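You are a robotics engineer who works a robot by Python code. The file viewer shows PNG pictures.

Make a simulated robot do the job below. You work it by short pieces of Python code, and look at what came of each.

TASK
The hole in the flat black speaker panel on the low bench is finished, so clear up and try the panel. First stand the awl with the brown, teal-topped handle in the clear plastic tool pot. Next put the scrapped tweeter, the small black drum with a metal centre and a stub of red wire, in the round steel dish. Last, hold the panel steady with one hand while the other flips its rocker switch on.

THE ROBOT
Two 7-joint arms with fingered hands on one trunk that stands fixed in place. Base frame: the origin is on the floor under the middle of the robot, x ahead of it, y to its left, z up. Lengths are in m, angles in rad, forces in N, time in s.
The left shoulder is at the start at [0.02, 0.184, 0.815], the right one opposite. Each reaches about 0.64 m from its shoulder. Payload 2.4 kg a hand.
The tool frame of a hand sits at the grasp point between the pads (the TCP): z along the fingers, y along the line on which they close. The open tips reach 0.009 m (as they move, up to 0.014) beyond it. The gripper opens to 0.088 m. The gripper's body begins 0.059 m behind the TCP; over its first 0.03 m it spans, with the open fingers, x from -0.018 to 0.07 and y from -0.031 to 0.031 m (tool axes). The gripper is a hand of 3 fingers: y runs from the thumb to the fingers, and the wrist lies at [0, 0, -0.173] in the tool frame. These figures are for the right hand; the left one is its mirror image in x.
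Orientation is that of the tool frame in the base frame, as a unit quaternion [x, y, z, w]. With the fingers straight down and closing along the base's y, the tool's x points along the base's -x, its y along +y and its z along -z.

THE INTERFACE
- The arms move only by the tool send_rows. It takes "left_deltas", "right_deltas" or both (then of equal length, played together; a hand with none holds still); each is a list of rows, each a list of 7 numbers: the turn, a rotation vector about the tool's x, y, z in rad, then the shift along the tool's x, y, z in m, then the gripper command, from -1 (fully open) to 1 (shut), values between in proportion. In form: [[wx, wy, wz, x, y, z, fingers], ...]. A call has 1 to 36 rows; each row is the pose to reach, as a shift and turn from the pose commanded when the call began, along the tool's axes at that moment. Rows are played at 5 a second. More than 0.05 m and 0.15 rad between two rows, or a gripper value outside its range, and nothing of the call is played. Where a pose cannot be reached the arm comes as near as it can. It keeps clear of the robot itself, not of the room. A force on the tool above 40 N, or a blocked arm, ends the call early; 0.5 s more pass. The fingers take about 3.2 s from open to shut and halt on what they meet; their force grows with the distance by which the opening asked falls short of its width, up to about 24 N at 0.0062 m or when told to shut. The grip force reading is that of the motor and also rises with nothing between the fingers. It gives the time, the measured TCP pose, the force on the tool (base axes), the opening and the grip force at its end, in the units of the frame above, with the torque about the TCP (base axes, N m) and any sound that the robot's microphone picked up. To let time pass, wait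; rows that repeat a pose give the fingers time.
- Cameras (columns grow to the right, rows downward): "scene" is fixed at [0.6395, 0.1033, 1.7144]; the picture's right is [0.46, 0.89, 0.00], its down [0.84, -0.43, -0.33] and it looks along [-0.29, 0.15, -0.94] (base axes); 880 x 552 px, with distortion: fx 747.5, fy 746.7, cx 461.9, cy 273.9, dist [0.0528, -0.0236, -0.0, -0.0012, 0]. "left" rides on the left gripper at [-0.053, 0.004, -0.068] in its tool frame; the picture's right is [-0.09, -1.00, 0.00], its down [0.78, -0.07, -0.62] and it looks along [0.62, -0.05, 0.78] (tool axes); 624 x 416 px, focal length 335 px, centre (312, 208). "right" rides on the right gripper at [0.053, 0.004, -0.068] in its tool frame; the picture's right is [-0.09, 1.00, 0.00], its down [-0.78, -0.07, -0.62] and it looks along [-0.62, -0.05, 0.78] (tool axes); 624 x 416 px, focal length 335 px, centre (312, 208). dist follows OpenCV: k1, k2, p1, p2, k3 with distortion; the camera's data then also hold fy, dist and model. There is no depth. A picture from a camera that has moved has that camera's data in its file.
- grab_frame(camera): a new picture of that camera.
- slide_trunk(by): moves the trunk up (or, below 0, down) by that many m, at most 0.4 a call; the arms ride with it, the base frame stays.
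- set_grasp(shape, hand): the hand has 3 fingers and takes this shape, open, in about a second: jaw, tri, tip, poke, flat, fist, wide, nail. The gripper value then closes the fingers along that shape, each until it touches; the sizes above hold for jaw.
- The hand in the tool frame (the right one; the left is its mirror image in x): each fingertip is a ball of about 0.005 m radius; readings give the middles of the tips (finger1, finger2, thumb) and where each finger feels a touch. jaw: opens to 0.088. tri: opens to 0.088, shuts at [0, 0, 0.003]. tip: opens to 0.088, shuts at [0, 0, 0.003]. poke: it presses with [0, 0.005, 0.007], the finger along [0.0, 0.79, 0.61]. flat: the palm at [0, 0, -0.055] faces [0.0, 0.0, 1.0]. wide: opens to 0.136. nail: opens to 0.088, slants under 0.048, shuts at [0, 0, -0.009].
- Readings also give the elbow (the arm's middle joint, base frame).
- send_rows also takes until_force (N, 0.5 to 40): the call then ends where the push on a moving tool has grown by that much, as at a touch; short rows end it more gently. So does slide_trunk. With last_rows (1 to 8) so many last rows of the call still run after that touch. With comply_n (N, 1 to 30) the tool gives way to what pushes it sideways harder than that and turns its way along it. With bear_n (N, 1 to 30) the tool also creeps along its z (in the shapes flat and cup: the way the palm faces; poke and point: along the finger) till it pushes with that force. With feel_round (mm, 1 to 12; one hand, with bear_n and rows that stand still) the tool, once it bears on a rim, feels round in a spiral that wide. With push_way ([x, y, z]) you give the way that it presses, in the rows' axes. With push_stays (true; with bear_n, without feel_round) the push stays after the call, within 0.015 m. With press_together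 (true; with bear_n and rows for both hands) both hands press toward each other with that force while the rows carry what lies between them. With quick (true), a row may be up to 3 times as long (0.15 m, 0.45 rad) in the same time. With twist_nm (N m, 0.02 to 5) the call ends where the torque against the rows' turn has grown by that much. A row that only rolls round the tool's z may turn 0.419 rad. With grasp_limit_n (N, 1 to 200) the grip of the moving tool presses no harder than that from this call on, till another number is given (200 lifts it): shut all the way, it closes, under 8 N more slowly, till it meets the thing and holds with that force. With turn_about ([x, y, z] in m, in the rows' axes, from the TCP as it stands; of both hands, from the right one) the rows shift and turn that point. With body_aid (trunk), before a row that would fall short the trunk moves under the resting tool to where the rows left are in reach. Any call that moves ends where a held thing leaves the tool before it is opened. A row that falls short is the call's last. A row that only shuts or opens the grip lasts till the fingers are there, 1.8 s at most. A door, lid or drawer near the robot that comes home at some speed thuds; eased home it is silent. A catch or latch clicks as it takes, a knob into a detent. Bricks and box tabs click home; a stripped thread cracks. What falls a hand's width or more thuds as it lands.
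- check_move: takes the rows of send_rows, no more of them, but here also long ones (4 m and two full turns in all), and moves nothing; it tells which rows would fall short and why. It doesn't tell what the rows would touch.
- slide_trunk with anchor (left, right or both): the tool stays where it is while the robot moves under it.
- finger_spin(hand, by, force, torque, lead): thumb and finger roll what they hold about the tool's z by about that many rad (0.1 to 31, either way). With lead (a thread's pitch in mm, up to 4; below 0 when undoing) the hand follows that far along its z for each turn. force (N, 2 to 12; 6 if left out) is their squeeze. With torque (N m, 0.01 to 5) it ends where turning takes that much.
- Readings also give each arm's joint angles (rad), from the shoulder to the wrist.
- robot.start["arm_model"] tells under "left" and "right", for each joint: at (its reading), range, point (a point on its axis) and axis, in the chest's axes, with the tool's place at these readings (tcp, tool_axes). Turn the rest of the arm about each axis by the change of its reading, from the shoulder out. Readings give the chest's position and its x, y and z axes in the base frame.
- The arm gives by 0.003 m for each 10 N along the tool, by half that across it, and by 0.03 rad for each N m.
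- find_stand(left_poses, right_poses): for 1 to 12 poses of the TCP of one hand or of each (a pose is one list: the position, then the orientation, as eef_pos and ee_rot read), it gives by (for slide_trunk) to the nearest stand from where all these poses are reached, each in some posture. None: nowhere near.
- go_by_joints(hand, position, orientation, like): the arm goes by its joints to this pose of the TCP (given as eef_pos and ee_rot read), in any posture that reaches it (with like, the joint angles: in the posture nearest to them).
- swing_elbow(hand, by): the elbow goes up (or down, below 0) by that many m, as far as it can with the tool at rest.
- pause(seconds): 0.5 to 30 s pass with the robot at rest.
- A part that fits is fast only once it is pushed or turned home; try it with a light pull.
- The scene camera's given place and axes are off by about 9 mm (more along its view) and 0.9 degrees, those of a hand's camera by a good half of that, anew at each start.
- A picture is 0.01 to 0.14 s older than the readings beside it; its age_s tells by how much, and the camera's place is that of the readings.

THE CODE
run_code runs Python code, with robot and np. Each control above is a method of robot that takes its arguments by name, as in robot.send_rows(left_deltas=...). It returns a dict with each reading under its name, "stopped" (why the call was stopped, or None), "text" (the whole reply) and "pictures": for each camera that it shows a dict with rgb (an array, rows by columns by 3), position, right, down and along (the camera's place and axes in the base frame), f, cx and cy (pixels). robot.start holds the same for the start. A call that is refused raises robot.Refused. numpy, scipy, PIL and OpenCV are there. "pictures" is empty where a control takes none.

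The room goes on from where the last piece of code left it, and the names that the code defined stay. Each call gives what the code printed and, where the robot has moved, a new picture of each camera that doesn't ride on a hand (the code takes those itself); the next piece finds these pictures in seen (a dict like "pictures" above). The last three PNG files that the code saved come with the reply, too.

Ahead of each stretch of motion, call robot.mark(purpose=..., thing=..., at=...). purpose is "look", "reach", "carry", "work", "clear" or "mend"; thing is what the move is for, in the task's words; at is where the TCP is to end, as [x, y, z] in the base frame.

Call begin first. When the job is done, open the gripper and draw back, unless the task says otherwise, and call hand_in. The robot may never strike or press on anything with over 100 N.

Request:
begin()

```text
The code runs in /workdir/runs/start0.
time_s: 0.0
left_eef_pos: [0.2471, 0.3845, 0.8138]
left_ee_rot: [-0.001, 1.0, 0.0, 0.001]
left_force: [-0.3, 0.6, -0.3]
left_torque: [-0.03, 0.03, 0.0]
left_grip_width: 0.0881
left_grip_force: 0.1
left_shape: jaw
left_fingertips: [[-0.0076, 0.0491, 0.0029], [0.0092, 0.0492, 0.003], [-0.0003, -0.0502, 0.0023]]
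left_joint angles: [2.793, 0.023, -0.899, 1.667, 0.272, -1.244, 0.611]
left_elbow: [0.1159, 0.208, 1.0326]
right_eef_pos: [0.3254, 0.0141, 0.7189]
right_ee_rot: [-0.001, 1.0, -0.001, 0.0]
right_force: [-0.8, 0.4, 0.0]
right_torque: [0.02, -0.01, 0.02]
right_grip_width: 0.0882
right_grip_force: 0.1
right_shape: jaw
right_fingertips: [[0.0081, 0.0482, 0.004], [-0.0079, 0.0487, 0.0036], [0.0005, -0.0497, 0.0027]]
right_joint angles: [2.393, -0.08, 0.803, 1.503, -0.532, -1.087, -0.62]
right_elbow: [0.1952, -0.1466, 0.9767]
trunk travel left (down, up): [-0.028, 0.802]
chest position: [0.0005, -0.0006, 0.8143]
chest axes: [[1.0, 0.0004, -0.0002], [-0.0004, 1.0, -0.0001], [0.0002, 0.0001, 1.0]]
at 0 s; pictures: scene
```

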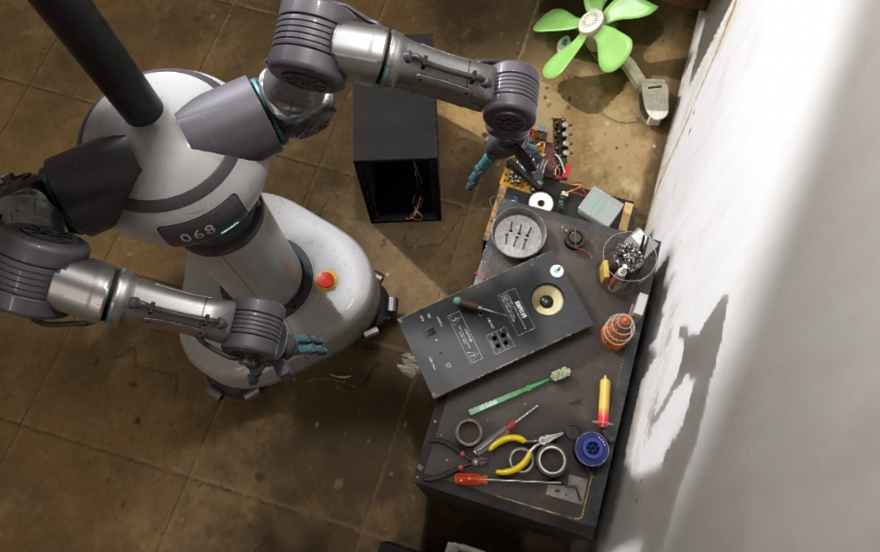

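```python
from PIL import Image
import cv2, json
s=robot.start
print(s.keys())
print(s['text'])
for k,v in s['pictures'].items():
    print(k,{a:b for a,b in v.items() if a!='rgb'})
print(s['arm_model'])
P={}
for c in ['scene','left','right']:
    r=robot.grab_frame(camera=c)
    P[c]=r['pictures'][c]
    print(c,{a:b for a,b in P[c].items() if a!='rgb'})
im=Image.fromarray(P['scene']['rgb'])
im.crop((380,170,680,420)).resize((1500,1250),Image.LANCZOS).save('a.png')
Image.fromarray(P['left']['rgb']).resize((1248,832),Image.LANCZOS).save('l.png')
Image.fromarray(P['right']['rgb']).resize((1248,832),Image.LANCZOS).save('r.png')
```

```text
dict_keys(['stopped', 'text', 'time_s', 'left_eef_pos', 'left_ee_rot', 'left_force', 'left_torque', 'left_grip_width', 'left_grip_force', 'left_shape', 'left_fingertips', 'left_joint angles', 'left_elbow', 'right_eef_pos', 'right_ee_rot', 'right_force', 'right_torque', 'right_grip_width', 'right_grip_force', 'right_shape', 'right_fingertips', 'right_joint angles', 'right_elbow', 'trunk travel left (down, up)', 'chest position', 'chest axes', 'pictures', 'arm_model'])
time_s: 0.0
left_eef_pos: [0.2471, 0.3845, 0.8138]
left_ee_rot: [-0.001, 1.0, 0.0, 0.001]
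left_force: [-0.3, 0.6, -0.3]
left_torque: [-0.03, 0.03, 0.0]
left_grip_width: 0.0881
left_grip_force: 0.1
left_shape: jaw
left_fingertips: [[-0.0076, 0.0491, 0.0029], [0.0092, 0.0492, 0.003], [-0.0003, -0.0502, 0.0023]]
left_joint angles: [2.793, 0.023, -0.899, 1.667, 0.272, -1.244, 0.611]
left_elbow: [0.1159, 0.208, 1.0326]
right_eef_pos: [0.3254, 0.0141, 0.7189]
right_ee_rot: [-0.001, 1.0, -0.001, 0.0]
right_force: [-0.8, 0.4, 0.0]
right_torque: [0.02, -0.01, 0.02]
right_grip_width: 0.0882
right_grip_force: 0.1
right_shape: jaw
right_fingertips: [[0.0081, 0.0482, 0.004], [-0.0079, 0.0487, 0.0036], [0.0005, -0.0497, 0.0027]]
right_joint angles: [2.393, -0.08, 0.803, 1.503, -0.532, -1.087, -0.62]
right_elbow: [0.1952, -0.1466, 0.9767]
trunk travel left (down, up): [-0.028, 0.802]
chest position: [0.0005, -0.0006, 0.8143]
chest axes: [[1.0, 0.0004, -0.0002], [-0.0004, 1.0, -0.0001], [0.0002, 0.0001, 1.0]]
scene {'position': array([0.6395, 0.1033, 1.7144]), 'right': array([0.4601, 0.8879, 0.    ]), 'down': array([ 0.8384, -0.4344, -0.3291]), 'along': array([-0.2922,  0.1514, -0.9443]), 'f': 747.5, 'cx': 461.9, 'cy': 273.9, 'fy': 746.7, 'dist': array([ 0.0528, -0.0236, -0.    , -0.0012,  0.    ]), 'model': 'radial', 'age_s': 0.101}
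right {'position': array([0.2727, 0.0193, 0.788 ]), 'right': array([8.280e-02, 9.965e-01, 7.000e-04]), 'down': array([ 0.7801, -0.0652,  0.6222]), 'along': array([ 0.6201, -0.051 , -0.7828]), 'f': 334.7, 'cx': 312.0, 'cy': 208.0, 'age_s': 0.049}
left {'position': array([0.3007, 0.3879, 0.8847]), 'right': array([ 0.0848, -0.9964,  0.    ]), 'down': array([-0.7809, -0.0665,  0.6211]), 'along': array([-0.6189, -0.0527, -0.7837]), 'f': 334.7, 'cx': 312.0, 'cy': 208.0, 'age_s': 0.035}
{'left': {'at': [2.792, 0.02321, -0.89815, 1.66714, 0.27192, -1.24512, 0.61139], 'range': [[-1.15192, 2.96706], [-0.40143, 2.56563], [-2.56563, 2.56563], [0.03491, 2.51327], [-2.86234, 2.86234], [-2.00713, 2.00713], [-3.00197, 3.00197]], 'point': [[0.0198, 0.1231, 0.0002], [0.0198, 0.1842, 0.0003], [0.0444, 0.1859, 0.0677], [0.1168, 0.2102, 0.2189], [0.1656, 0.2676, 0.2202], [0.2473, 0.3842, 0.1723], [0.2473, 0.3842, 0.1173]], 'axis': [[0.0, -1.0, -0.0001], [-0.9396, 0.0, 0.3423], [-0.3422, -0.023, -0.9393], [-0.7398, 0.6229, 0.2542], [-0.5436, -0.7761, 0.3195], [0.8191, -0.5737, 0.0002], [-0.0004, -0.0002, 1.0]], 'slides': [False, False, False, False, False, False, False], 'tcp': [0.2473, 0.3842, -0.0008], 'tool_axes': [[-1.0, -0.0004, -0.0004], [-0.0004, 1.0, 0.0002], [0.0004, 0.0002, -1.0]]}, 'right': {'at': [2.3925, -0.08098, 0.80338, 1.5029, -0.53267, -1.08664, -0.61959], 'range': [[-1.15192, 2.96706], [-0.40143, 2.56563], [-2.56563, 2.56563], [0.03491, 2.51327], [-2.86234, 2.86234], [-2.00713, 2.00713], [-3.00197, 3.00197]], 'point': [[0.0198, -0.1233, 0.0002], [0.0198, -0.1844, 0.0002], [0.0685, -0.1786, 0.0526], [0.1944, -0.1463, 0.1613], [0.2476, -0.0945, 0.1485], [0.3248, 0.0138, 0.0788], [0.3248, 0.0138, 0.0238]], 'axis': [[0.0, -1.0, -0.0001], [0.7324, 0.0001, -0.6808], [0.6786, 0.0808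, 0.73], [-0.5654, 0.692, 0.4489], [0.5138, 0.7212, -0.4646], [0.8147, -0.5799, 0.0009], [0.0013, 0.0002, -1.0]], 'slides': [False, False, False, False, False, False, False], 'tcp': [0.325, 0.0138, -0.0943], 'tool_axes': [[-1.0, -0.0011, -0.0013], [-0.0011, 1.0, 0.0002], [0.0013, 0.0002, -1.0]]}}
scene {'position': array([0.6395, 0.1033, 1.7144]), 'right': array([0.4601, 0.8879, 0.    ]), 'down': array([ 0.8384, -0.4344, -0.3291]), 'along': array([-0.2922,  0.1514, -0.9443]), 'f': 747.5, 'cx': 461.9, 'cy': 273.9, 'fy': 746.7, 'dist': array([ 0.0528, -0.0236, -0.    , -0.0012,  0.    ]), 'model': 'radial', 'age_s': 0.101}
left {'position': array([0.3007, 0.3879, 0.8847]), 'right': array([ 0.0848, -0.9964,  0.    ]), 'down': array([-0.7809, -0.0665,  0.6211]), 'along': array([-0.6189, -0.0527, -0.7837]), 'f': 334.7, 'cx': 312.0, 'cy': 208.0, 'age_s': 0.035}
right {'position': array([0.2727, 0.0193, 0.788 ]), 'right': array([8.280e-02, 9.965e-01, 7.000e-04]), 'down': array([ 0.7801, -0.0652,  0.6222]), 'along': array([ 0.6201, -0.051 , -0.7828]), 'f': 334.7, 'cx': 312.0, 'cy': 208.0, 'age_s': 0.049}
at 0 s; pictures: a.png, l.png, r.png
```

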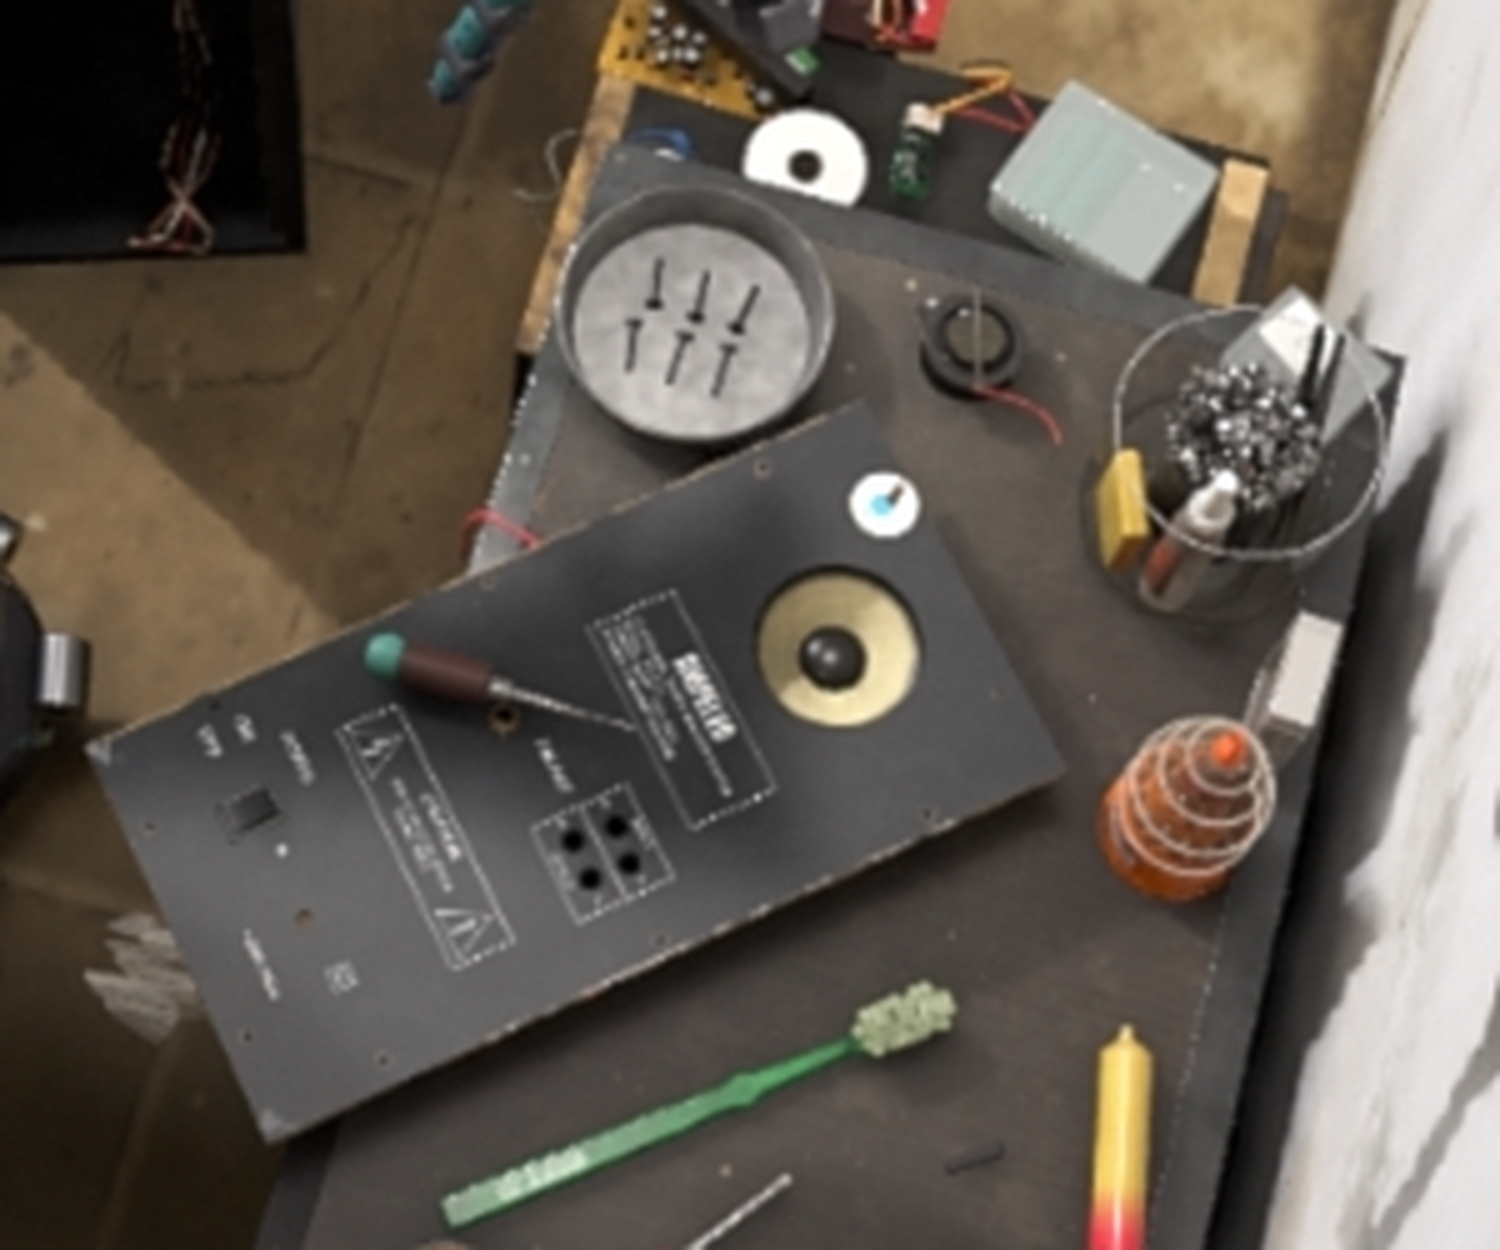

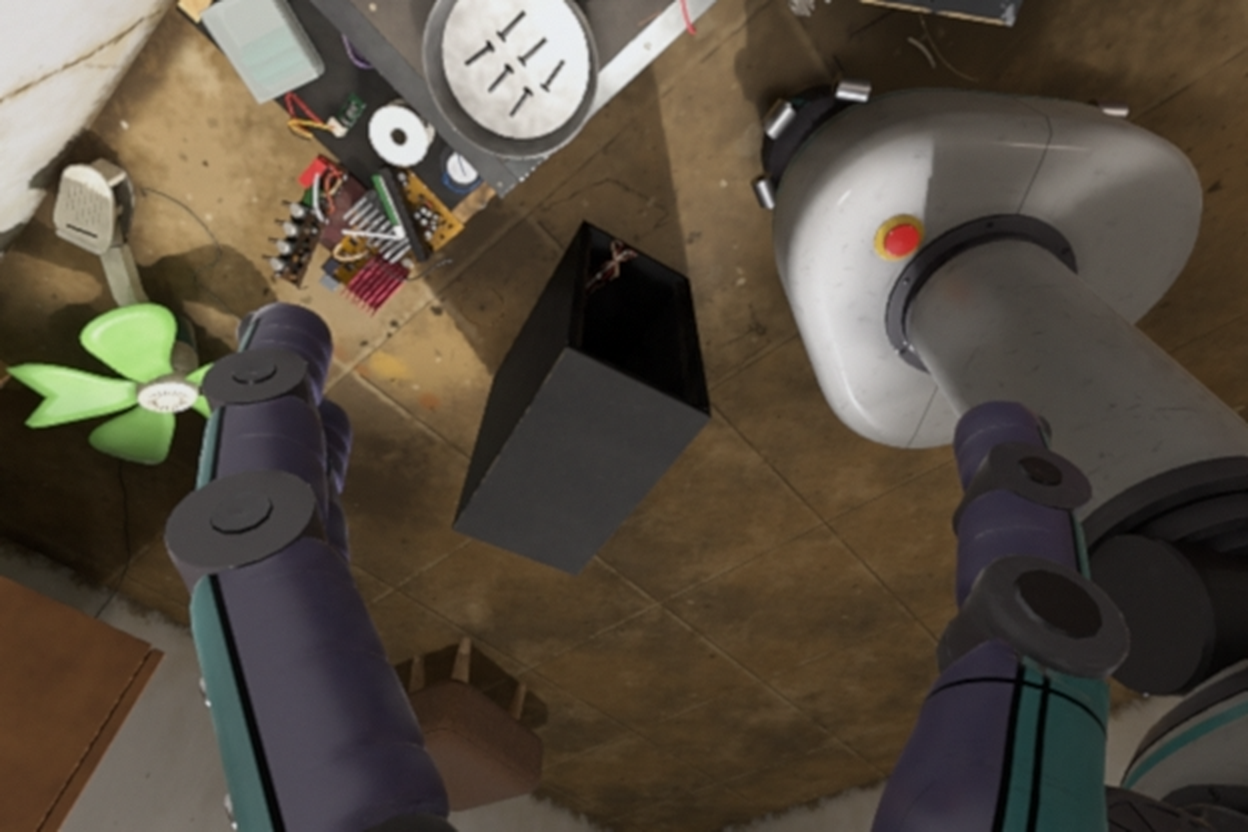

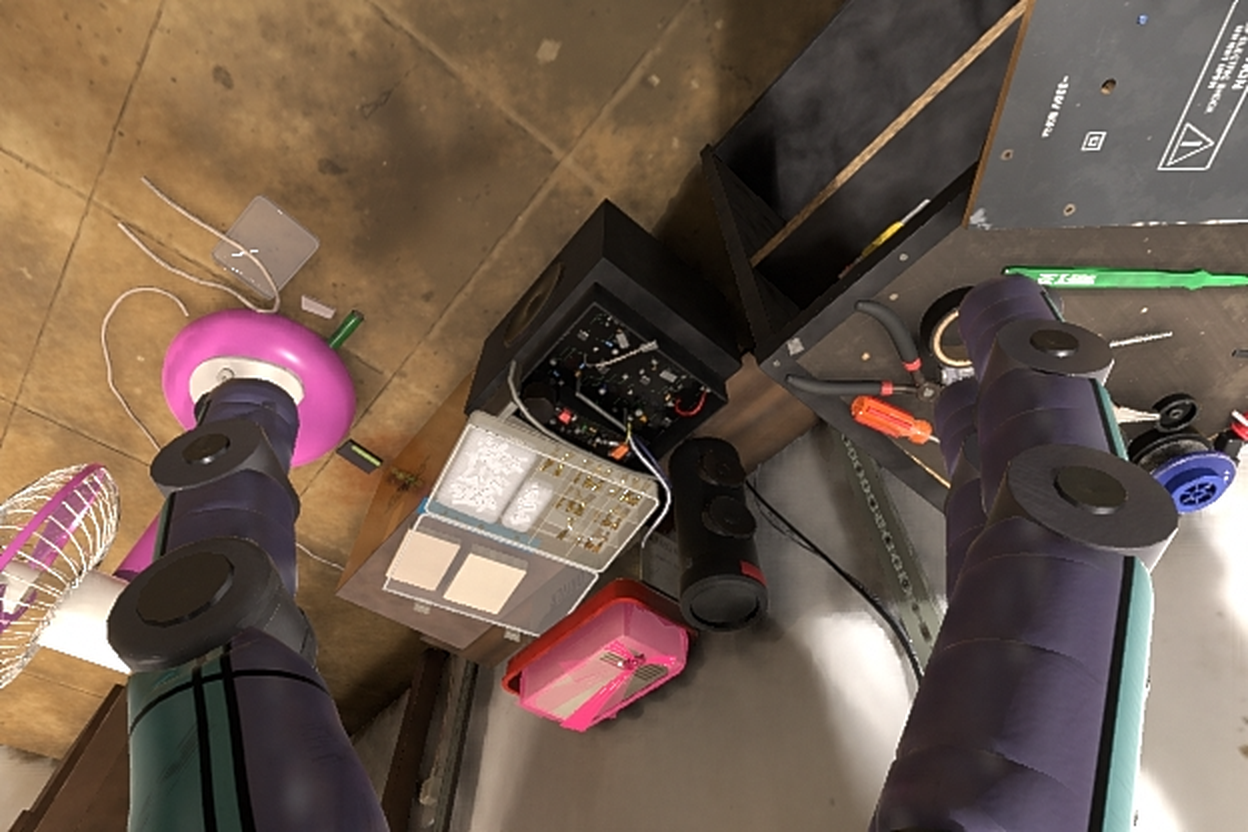

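```python
from scipy.spatial.transform import Rotation as R
np.set_printoptions(precision=4,suppress=True,linewidth=160)
def ray(p,u,v):
    f=p['f'];fy=p.get('fy',f)
    if 'dist' in p:
        K=np.array([[f,0,p['cx']],[0,fy,p['cy']],[0,0,1.]])
        x,y=cv2.undistortPoints(np.array([[[u,v]]],float),K,np.array(p['dist'],float))[0,0]
    else: x,y=(u-p['cx'])/f,(v-p['cy'])/fy
    d=np.array(p['along'])+x*np.array(p['right'])+y*np.array(p['down'])
    return np.array(p['position']),d/np.linalg.norm(d)
def atz(p,u,v,z):
    o,d=ray(p,u,v);return o+d*(z-o[2])/d[2]
def proj(p,X):
    d=np.array(X)-p['position'];z=d@p['along'];x=d@p['right']/z;y=d@p['down']/z
    f=p['f'];fy=p.get('fy',f)
    if 'dist' in p:
        k1,k2,p1,p2,k3=p['dist'];r2=x*x+y*y;k=1+k1*r2+k2*r2**2+k3*r2**3
        x,y=x*k+2*p1*x*y+p2*(r2+2*x*x),y*k+p1*(r2+2*y*y)+2*p2*x*y
    return np.array([f*x+p['cx'],fy*y+p['cy']])
def tri(*obs):
    A=np.zeros((3,3));b=np.zeros(3);rs=[]
    for p,u,v in obs:
        o,d=ray(p,u,v);M=np.eye(3)-np.outer(d,d);A+=M;b+=M@o;rs.append((o,M))
    X=np.linalg.solve(A,b)
    return X,[round(float(np.linalg.norm(M@(X-o))),4) for o,M in rs]
def crop(p,box,k,name,grid=True,gamma=1.0):
    a=p['rgb'] if isinstance(p,dict) else p
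    a=(255*(a/255.)**gamma).astype(np.uint8)
    im=Image.fromarray(a).crop(box).resize(((box[2]-box[0])*k,(box[3]-box[1])*k),Image.BICUBIC)
    a=np.array(im)
    if grid:
        st=10 if k>=8 else (20 if k>=4 else 50)
        for u in range((box[0]//st+1)*st,box[2],st):
            x=int((u+.5-box[0])*k);cv2.line(a,(x,0),(x,10),(255,255,0),1);cv2.putText(a,str(u),(x-12,22),0,.4,(255,255,0),1)
        for v in range((box[1]//st+1)*st,box[3],st):
            y=int((v+.5-box[1])*k);cv2.line(a,(0,y),(10,y),(255,255,0),1);cv2.putText(a,str(v),(12,y+4),0,.4,(255,255,0),1)
    Image.fromarray(a).save(name)
S0=P['scene'];L0=P['left'];R0=P['right']
sc=lambda x,y:(380+(x+.5)/5-.5,170+(y+.5)/5-.5)
h=lambda x,y:((x+.5)/2-.5,(y+.5)/2-.5)
print('corner',tri((S0,*sc(270,1140)),(R0,*h(968,226))))
print('hole',tri((S0,*sc(303,917)),(R0,*h(1108,86))))
print('led',tri((S0,*sc(281,850)),(R0,*h(1142,19))))
print('sq',tri((S0,*sc(341,977)),(R0,*h(1093,141))))
print('screw1',tri((S0,*sc(247,1036)),(R0,*h(1007,154))))
print('screw2',tri((S0,*sc(382,1058)),(R0,*h(1069,209))))
print('brush',tri((S0,*sc(447,1213)),(R0,*h(1005,272))))
print('dish screws',tri((S0,*sc(696,318)),(L0,*h(509,69))),tri((S0,*sc(687,337)),(L0,*h(524,60))))
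print('bench corner',tri((S0,*sc(612,143)),(L0,*h(502,195))))
print('cd',tri((S0,*sc(805,165)),(L0,*h(398,136))))
crop(S0,(540,200,680,320),10,'a.png',gamma=.8)
crop(S0,(390,270,530,390),10,'b.png',gamma=.8)
```

```text
corner (array([0.4217, 0.168 , 0.474 ]), [0.0093, 0.0093])
hole (array([0.3606, 0.2088, 0.4835]), [0.0081, 0.0081])
led (array([0.3366, 0.2121, 0.4859]), [0.0082, 0.0082])
sq (array([0.384 , 0.2118, 0.4803]), [0.0087, 0.0087])
screw1 (array([0.3872, 0.1759, 0.4781]), [0.0091, 0.0091])
screw2 (array([0.4149, 0.2119, 0.4791]), [0.0086, 0.0086])
brush (array([0.4658, 0.2114, 0.4416]), [0.0091, 0.0091])
dish screws (array([0.187 , 0.4652, 0.3315]), [0.0005, 0.0005]) (array([0.1988, 0.452 , 0.353 ]), [0.0014, 0.0014])
bench corner (array([0.0966, 0.473 , 0.3294]), [0.0065, 0.0065])
cd (array([-0.0009,  0.6757, -0.0944]), [0.0052, 0.0052])
at 0 s; pictures: a.png, b.png
```

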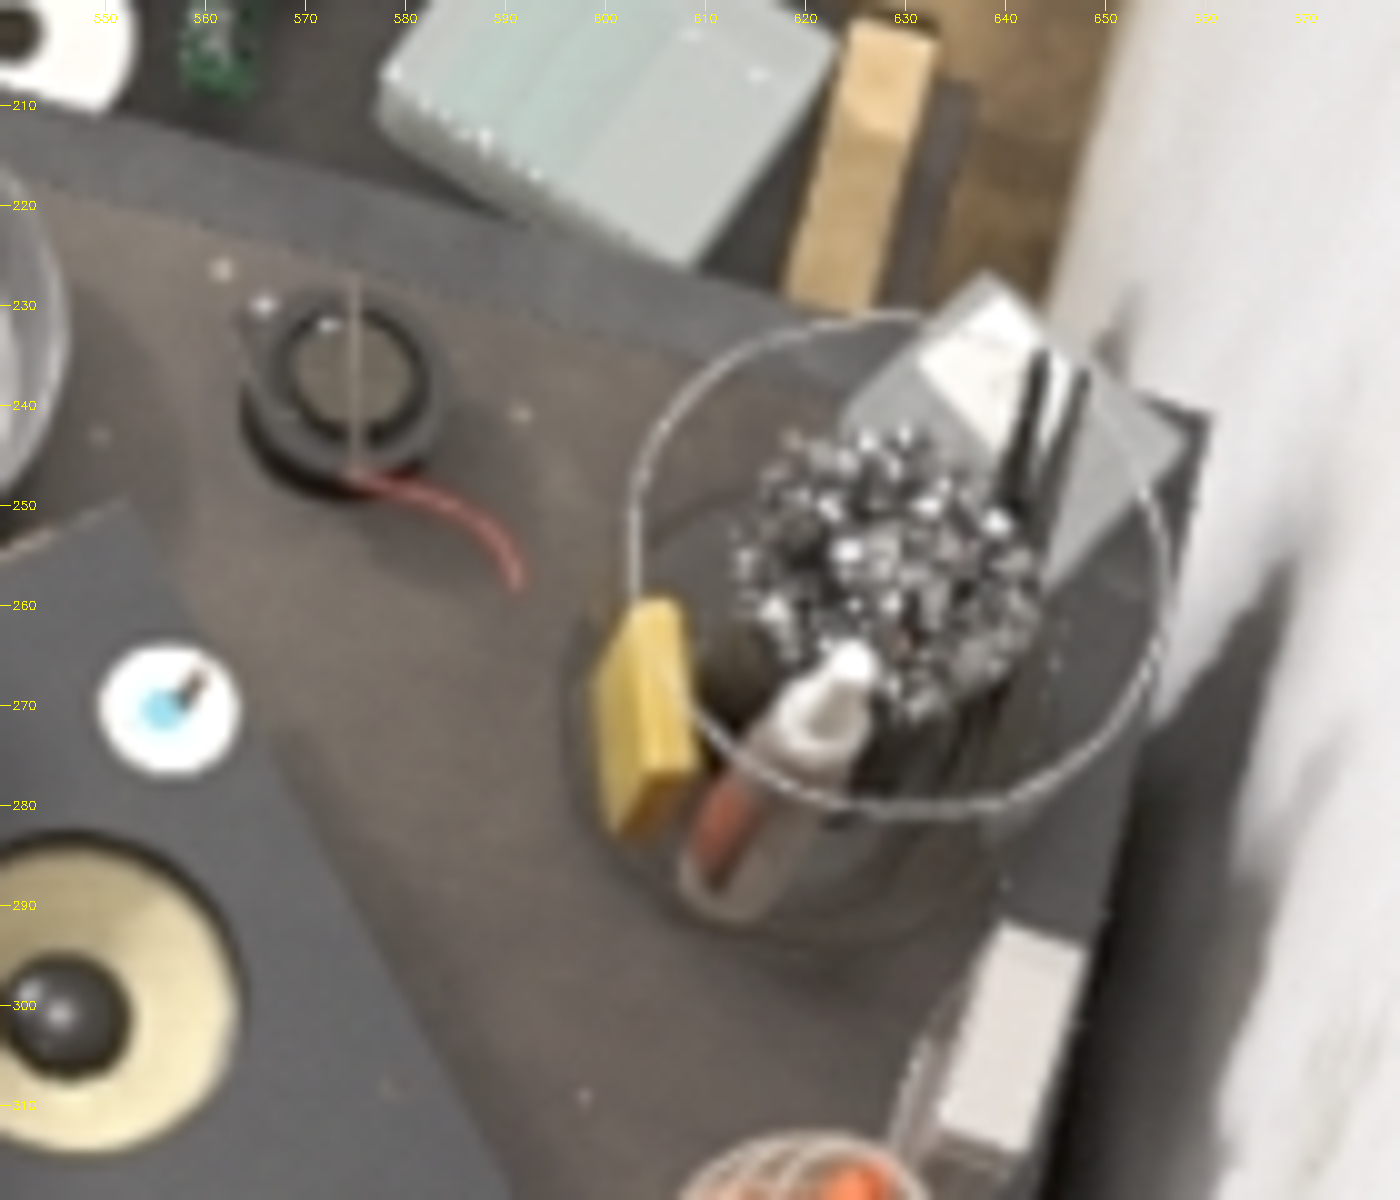

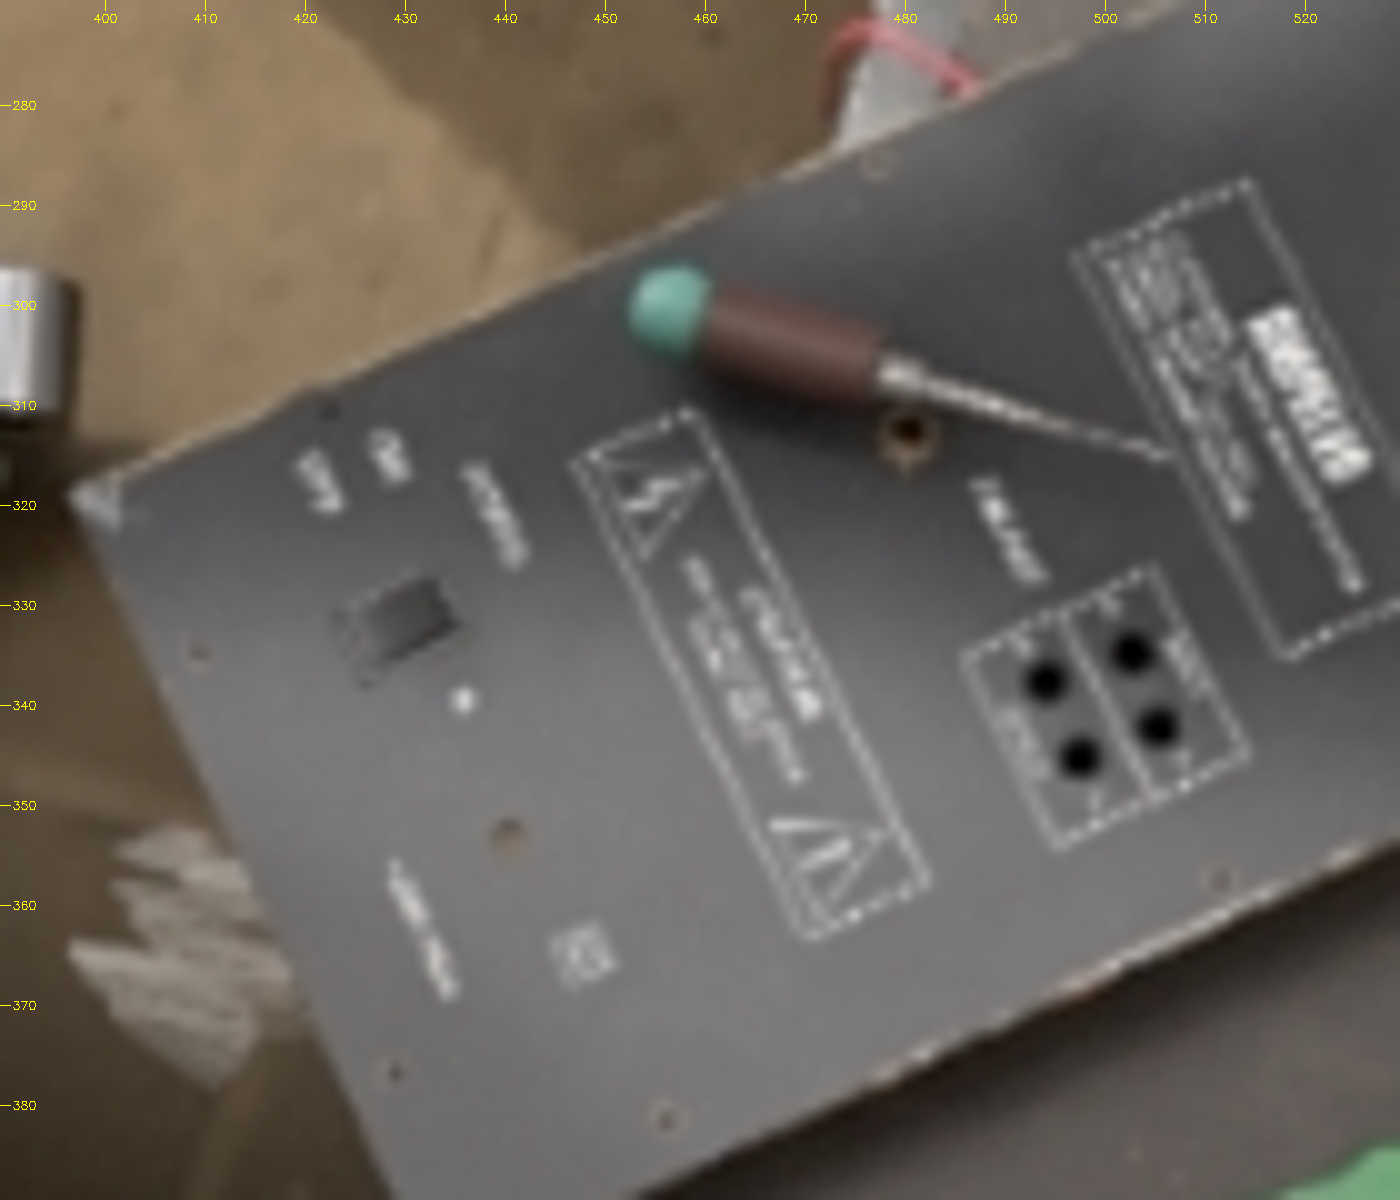

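```python
def tips(r,hd):
    Rm=R.from_quat(r[hd+'_ee_rot']);return [np.array(r[hd+'_eef_pos'])+Rm.apply(t) for t in r[hd+'_fingertips']]
for hd in ['left','right']:
    for t in tips(s,hd): print(hd,t,proj(S0,t))
def avg(c,n=6):
    ps=[robot.grab_frame(camera=c)['pictures'][c] for i in range(n)]
    p=dict(ps[-1]);p['rgb']=np.mean([q['rgb'] for q in ps],0).round().astype(np.uint8);return p
crop(S0,(220,290,350,400),10,'a.png',gamma=.7)
crop(S0,(450,110,580,220),10,'b.png',gamma=.7)
crop(S0,(320,0,700,270),4,'c.png',gamma=.7)
```

```text
left [0.2546 0.4336 0.8109] [547.5412 149.5358]
left [0.2378 0.4337 0.8108] [541.4997 139.8176]
left [0.2475 0.3343 0.8115] [480.3606 175.5688]
right [0.3172 0.0623 0.7148] [327.7403 329.4436]
right [0.3332 0.0628 0.7152] [332.8113 339.2228]
right [ 0.325  -0.0356  0.7163] [263.1291 366.5654]
at 0 s; pictures: a.png, b.png, c.png
```

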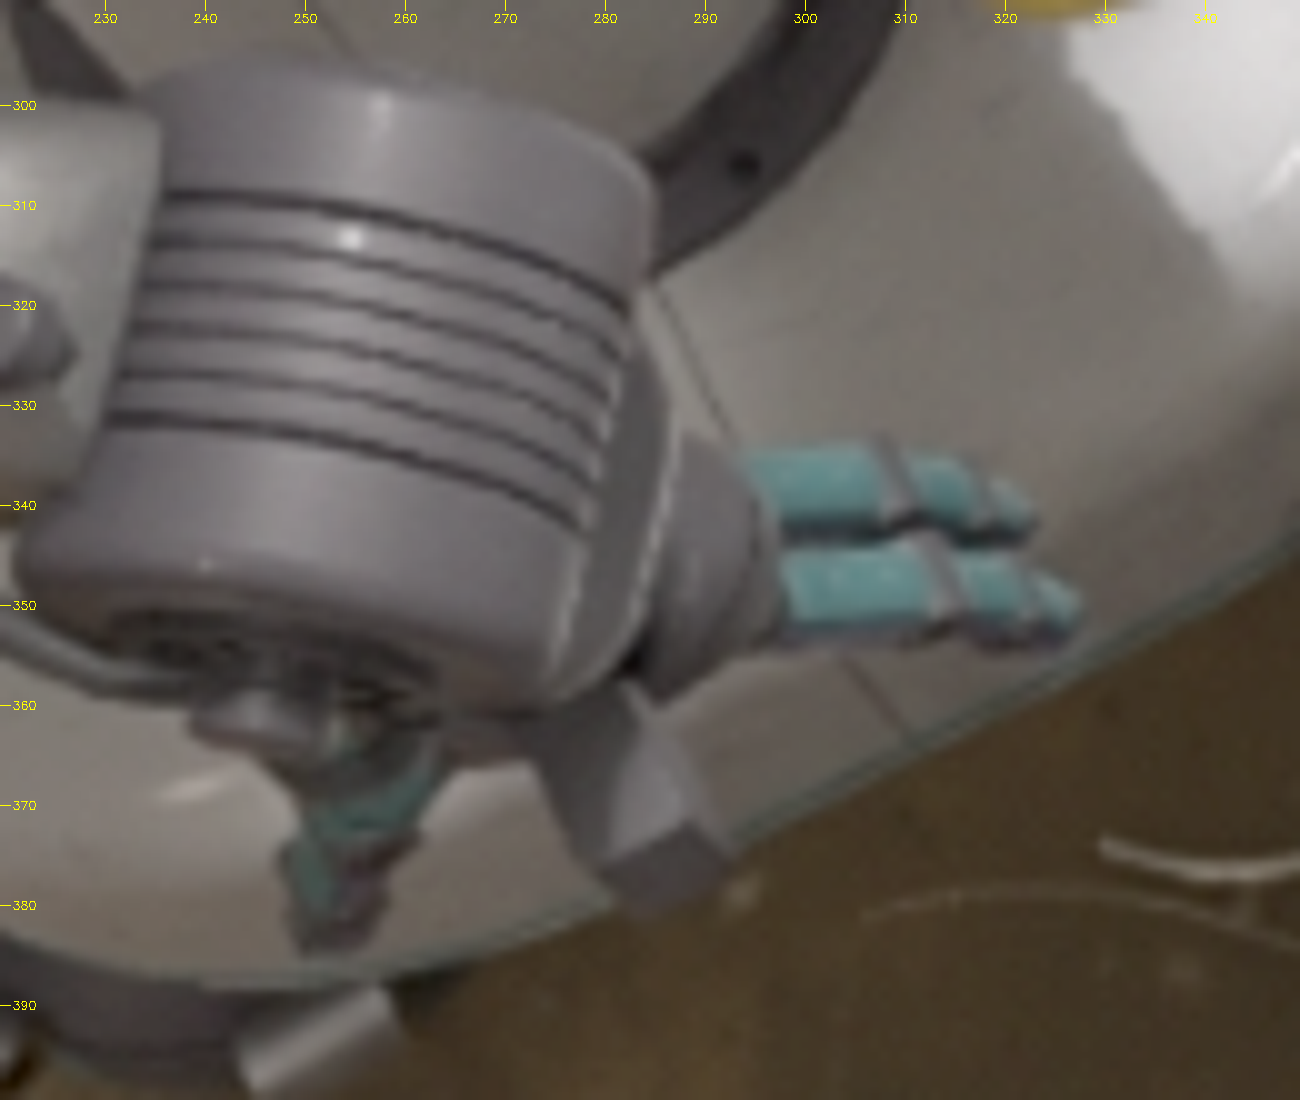

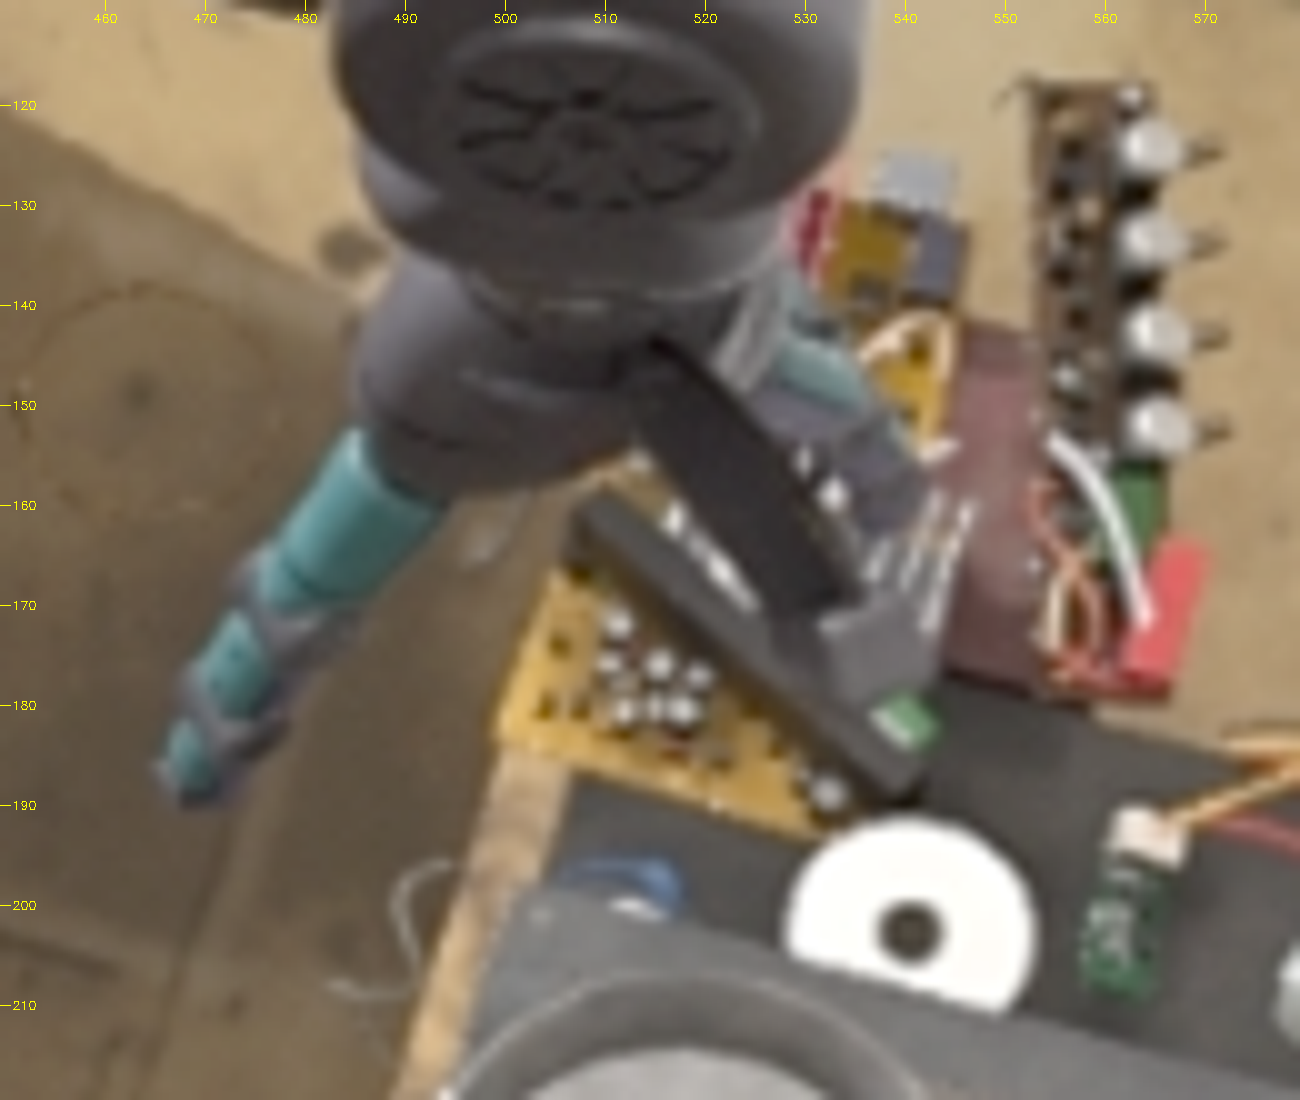

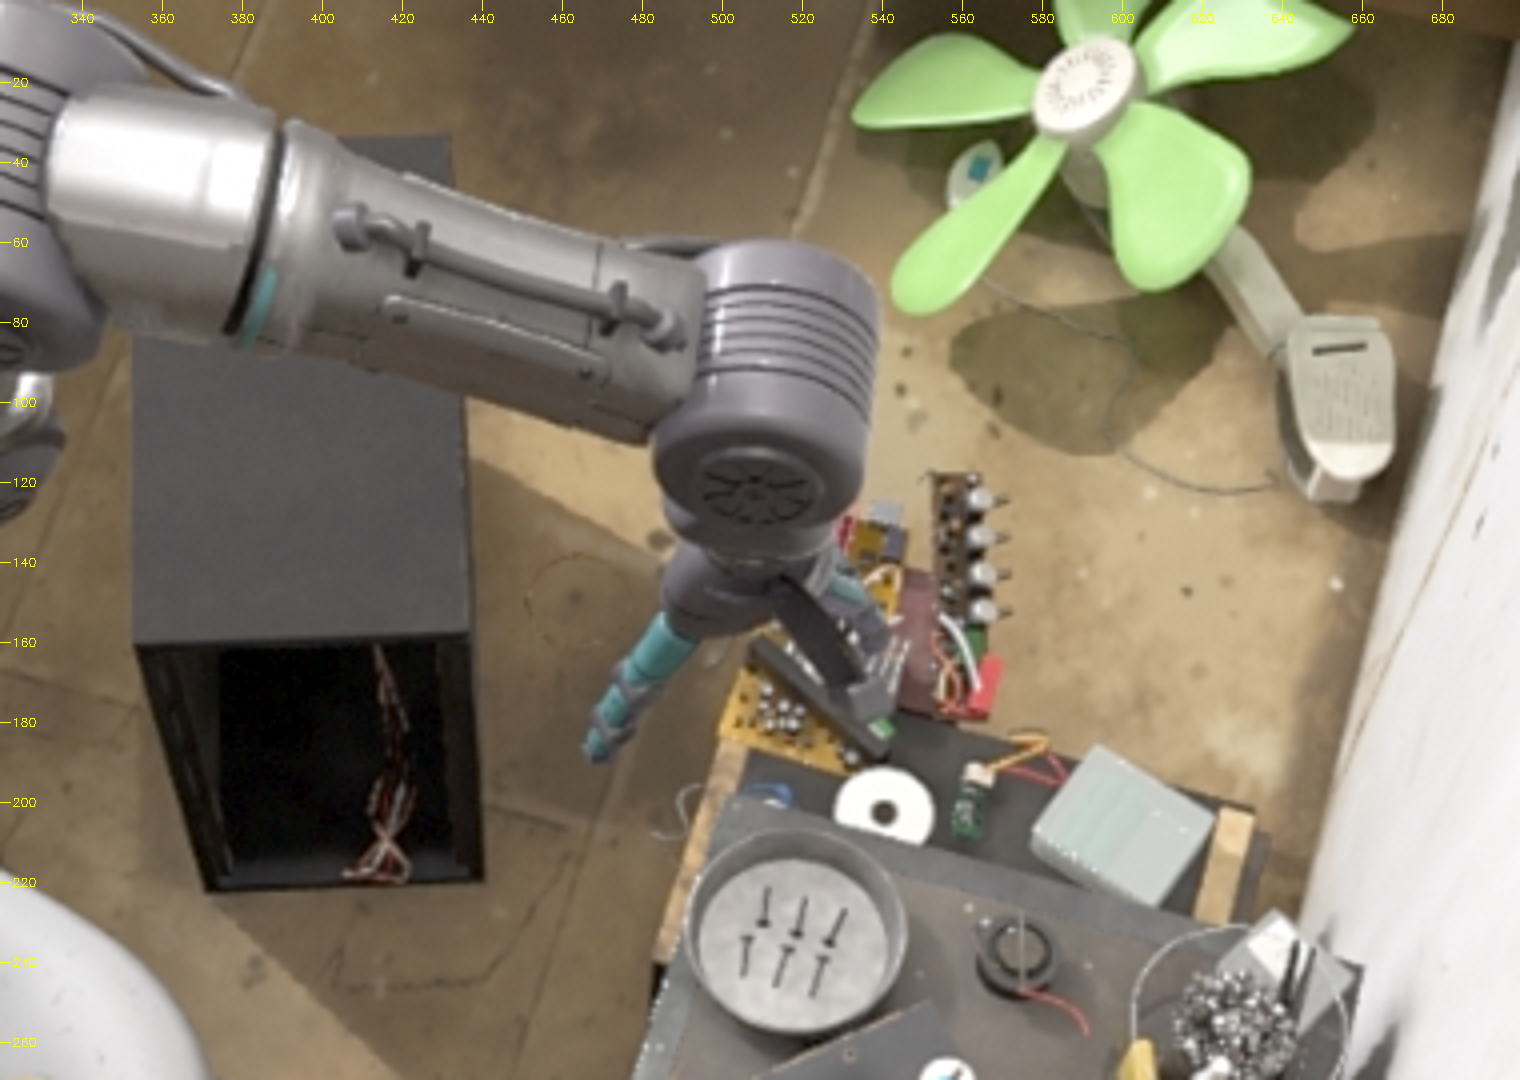

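```python
from scipy.optimize import least_squares
CAL={'scene':np.zeros(6),'left':np.zeros(6),'right':np.zeros(6)}
S0['cam']='scene';L0['cam']='left';R0['cam']='right'
def cor(p,c=None):
    c=CAL[p['cam']] if c is None else c
    M=np.array([p['right'],p['down'],p['along']]).T
    M2=M@R.from_rotvec(c[:3]).as_matrix()
    q=dict(p);q['position']=np.array(p['position'])+M@c[3:];q['right'],q['down'],q['along']=M2.T;return q
tl=tips(s,'left');tr=tips(s,'right')
known=[(S0,319.5,341.5,tr[0],1.5),(S0,324,351,tr[1],1.5),(S0,253,380.5,tr[2],1.5),(S0,469.5,186.5,tl[2],1.5),(S0,537.5,159.5,tl[0],3)]
feat={
'corner':[(S0,*sc(270,1140)),(R0,*h(968,226))],
'hole':[(S0,440.3,352.8),(R0,*h(1108,86))],
'led':[(S0,435.7,339.5),(R0,*h(1142,19))],
'sq':[(S0,447.8,364.8),(R0,*h(1093,141))],
'screw1':[(S0,429,376.7),(R0,*h(1007,154))],
'screw2':[(S0,456,381.3),(R0,*h(1069,209))],
'brush':[(S0,*sc(447,1213)),(R0,*h(1005,272))],
'benchc':[(S0,501.5,198),(L0,*h(502,197))],
'cd':[(S0,540.5,202.7),(L0,*h(398,136))],
'box1':[(S0,320+470/4-.5,632/4-.5),(L0,*h(567,348))],
'box2':[(S0,320+134/4-.5,644/4-.5),(L0,*h(710,414))],
'box3':[(S0,320+451/4-.5,134/4-.5),(L0,*h(453,527))],
'box4':[(S0,320+484/4-.5,881/4-.5),(L0,*h(585,221))],
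'fan':[(S0,320+1083/4-.5,84/4-.5),(L0,*h(167,397))],
'estop':[(S0,326,279.5),(L0,*h(901,239))],
}
zc={'box4':0.0}
def ba(verbose=True):
    names=list(feat);X0=[tri(*[(cor(p),u,v) for p,u,v in feat[n]])[0] for n in names]
    cams=['scene','left','right']
    def res(x):
        C={c:x[6*i:6*i+6] for i,c in enumerate(cams)};r=[]
        r+=list(C['scene']/np.array([.011]*3+[.006,.006,.009]))
        for c in cams[1:]: r+=list(C[c]/np.array([.006]*3+[.003,.003,.005]))
        cc={}
        def g(p):
            if id(p) not in cc: cc[id(p)]=cor(p,C[p['cam']])
            return cc[id(p)]
        for p,u,v,X,sg in known: r+=list((proj(g(p),X)-[u,v])/sg)
        for i,n in enumerate(names):
            X=x[18+3*i:21+3*i]
            for p,u,v in feat[n]: r+=list((proj(g(p),X)-[u,v])/(.6 if p['cam']=='scene' else 1.2))
            if n in zc: r.append((X[2]-zc[n])/.002)
        return np.array(r)
    o=least_squares(res,np.concatenate([CAL[c] for c in cams]+X0),loss='soft_l1',f_scale=2,x_scale=.01)
    for i,c in enumerate(cams): CAL[c]=o.x[6*i:6*i+6]
    sd=np.sqrt(np.diag(np.linalg.inv(o.jac.T@o.jac)))
    F={n:o.x[18+3*i:21+3*i] for i,n in enumerate(names)}
    if verbose:
        print(CAL,o.cost)
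        for i,n in enumerate(names): print(n,F[n],sd[18+3*i:21+3*i],[round(float(np.linalg.norm(proj(cor(p),F[n])-[u,v])),1) for p,u,v in feat[n]])
    return F
F=ba()
Sc=cor(S0)
zp=np.mean([F[n][2] for n in ['hole','sq','screw1','screw2']])
for n,(u,v,z) in dict(top=(452.5,299.5,zp+.008),hend=(477.3,306.3,zp+.007),tip=(507,315.3,zp),sw=(430,332,zp),c1=(396.5,318.8,zp),c2=(552,249.5,zp),c3=(593,324,zp),c4=(434,398,zp),tw=(574.5,237.5,zp),dish=(518,236,zp-.03),potb=(620,272,zp-.03)).items(): print(n,atz(Sc,u,v,z))
```

```text
{'scene': array([ 0.0083,  0.0051,  0.0077,  0.0067, -0.0063,  0.003 ]), 'left': array([ 0.0021, -0.0058, -0.0042, -0.0026, -0.0026, -0.0037]), 'right': array([ 0.0013,  0.0009, -0.0001,  0.0003, -0.0007, -0.003 ])} 6.578287863831972
corner [0.4162 0.179  0.4713] [0.0019 0.0018 0.0063] [0.1, 0.1]
hole [0.3549 0.2231 0.4747] [0.002  0.0021 0.0064] [0.3, 0.5]
led [0.3302 0.2272 0.4752] [0.0021 0.0021 0.0065] [0.1, 0.1]
sq [0.3786 0.2252 0.4736] [0.002  0.002  0.0063] [0.0, 0.0]
screw1 [0.3816 0.1881 0.4728] [0.0019 0.0019 0.0064] [0.0, 0.1]
screw2 [0.41   0.2243 0.4743] [0.0019 0.002  0.0062] [0.0, 0.0]
brush [0.4606 0.2225 0.4392] [0.0021 0.0021 0.0067] [0.1, 0.2]
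benchc [0.143  0.4595 0.4595] [0.0091 0.0063 0.0226] [0.3, 0.8]
cd [0.111  0.5855 0.2522] [0.0194 0.0183 0.056 ] [0.0, 0.0]
box1 [-0.0487  0.4205  0.3354] [0.0085 0.0045 0.015 ] [0.1, 0.3]
box2 [-0.1333  0.2658  0.3162] [0.0073 0.0035 0.0114] [0.1, 0.6]
box3 [-0.3409  0.5585  0.3146] [0.012  0.0066 0.0146] [0.2, 1.0]
box4 [-0.056   0.4226  0.0001] [0.0048 0.0046 0.002 ] [0.2, 0.7]
fan [-0.3112  0.9873  0.1363] [0.0164 0.0158 0.0236] [0.3, 1.2]
estop [0.0621 0.1063 0.2691] [0.0049 0.003  0.0099] [0.1, 0.3]
top [0.2822 0.2848 0.4818]
hend [0.3128 0.317  0.4808]
tip [0.3492 0.3558 0.4738]
sw [0.3136 0.2247 0.4738]
c1 [0.2657 0.1844 0.4738]
c2 [0.2798 0.4861 0.4738]
c3 [0.4319 0.4789 0.4738]
c4 [0.4176 0.1791 0.4738]
tw [0.2787 0.5334 0.4738]
dish [0.2189 0.4534 0.4438]
potb [0.3663 0.5815 0.4438]
at 0 s; pictures: none, as the robot has not moved
```

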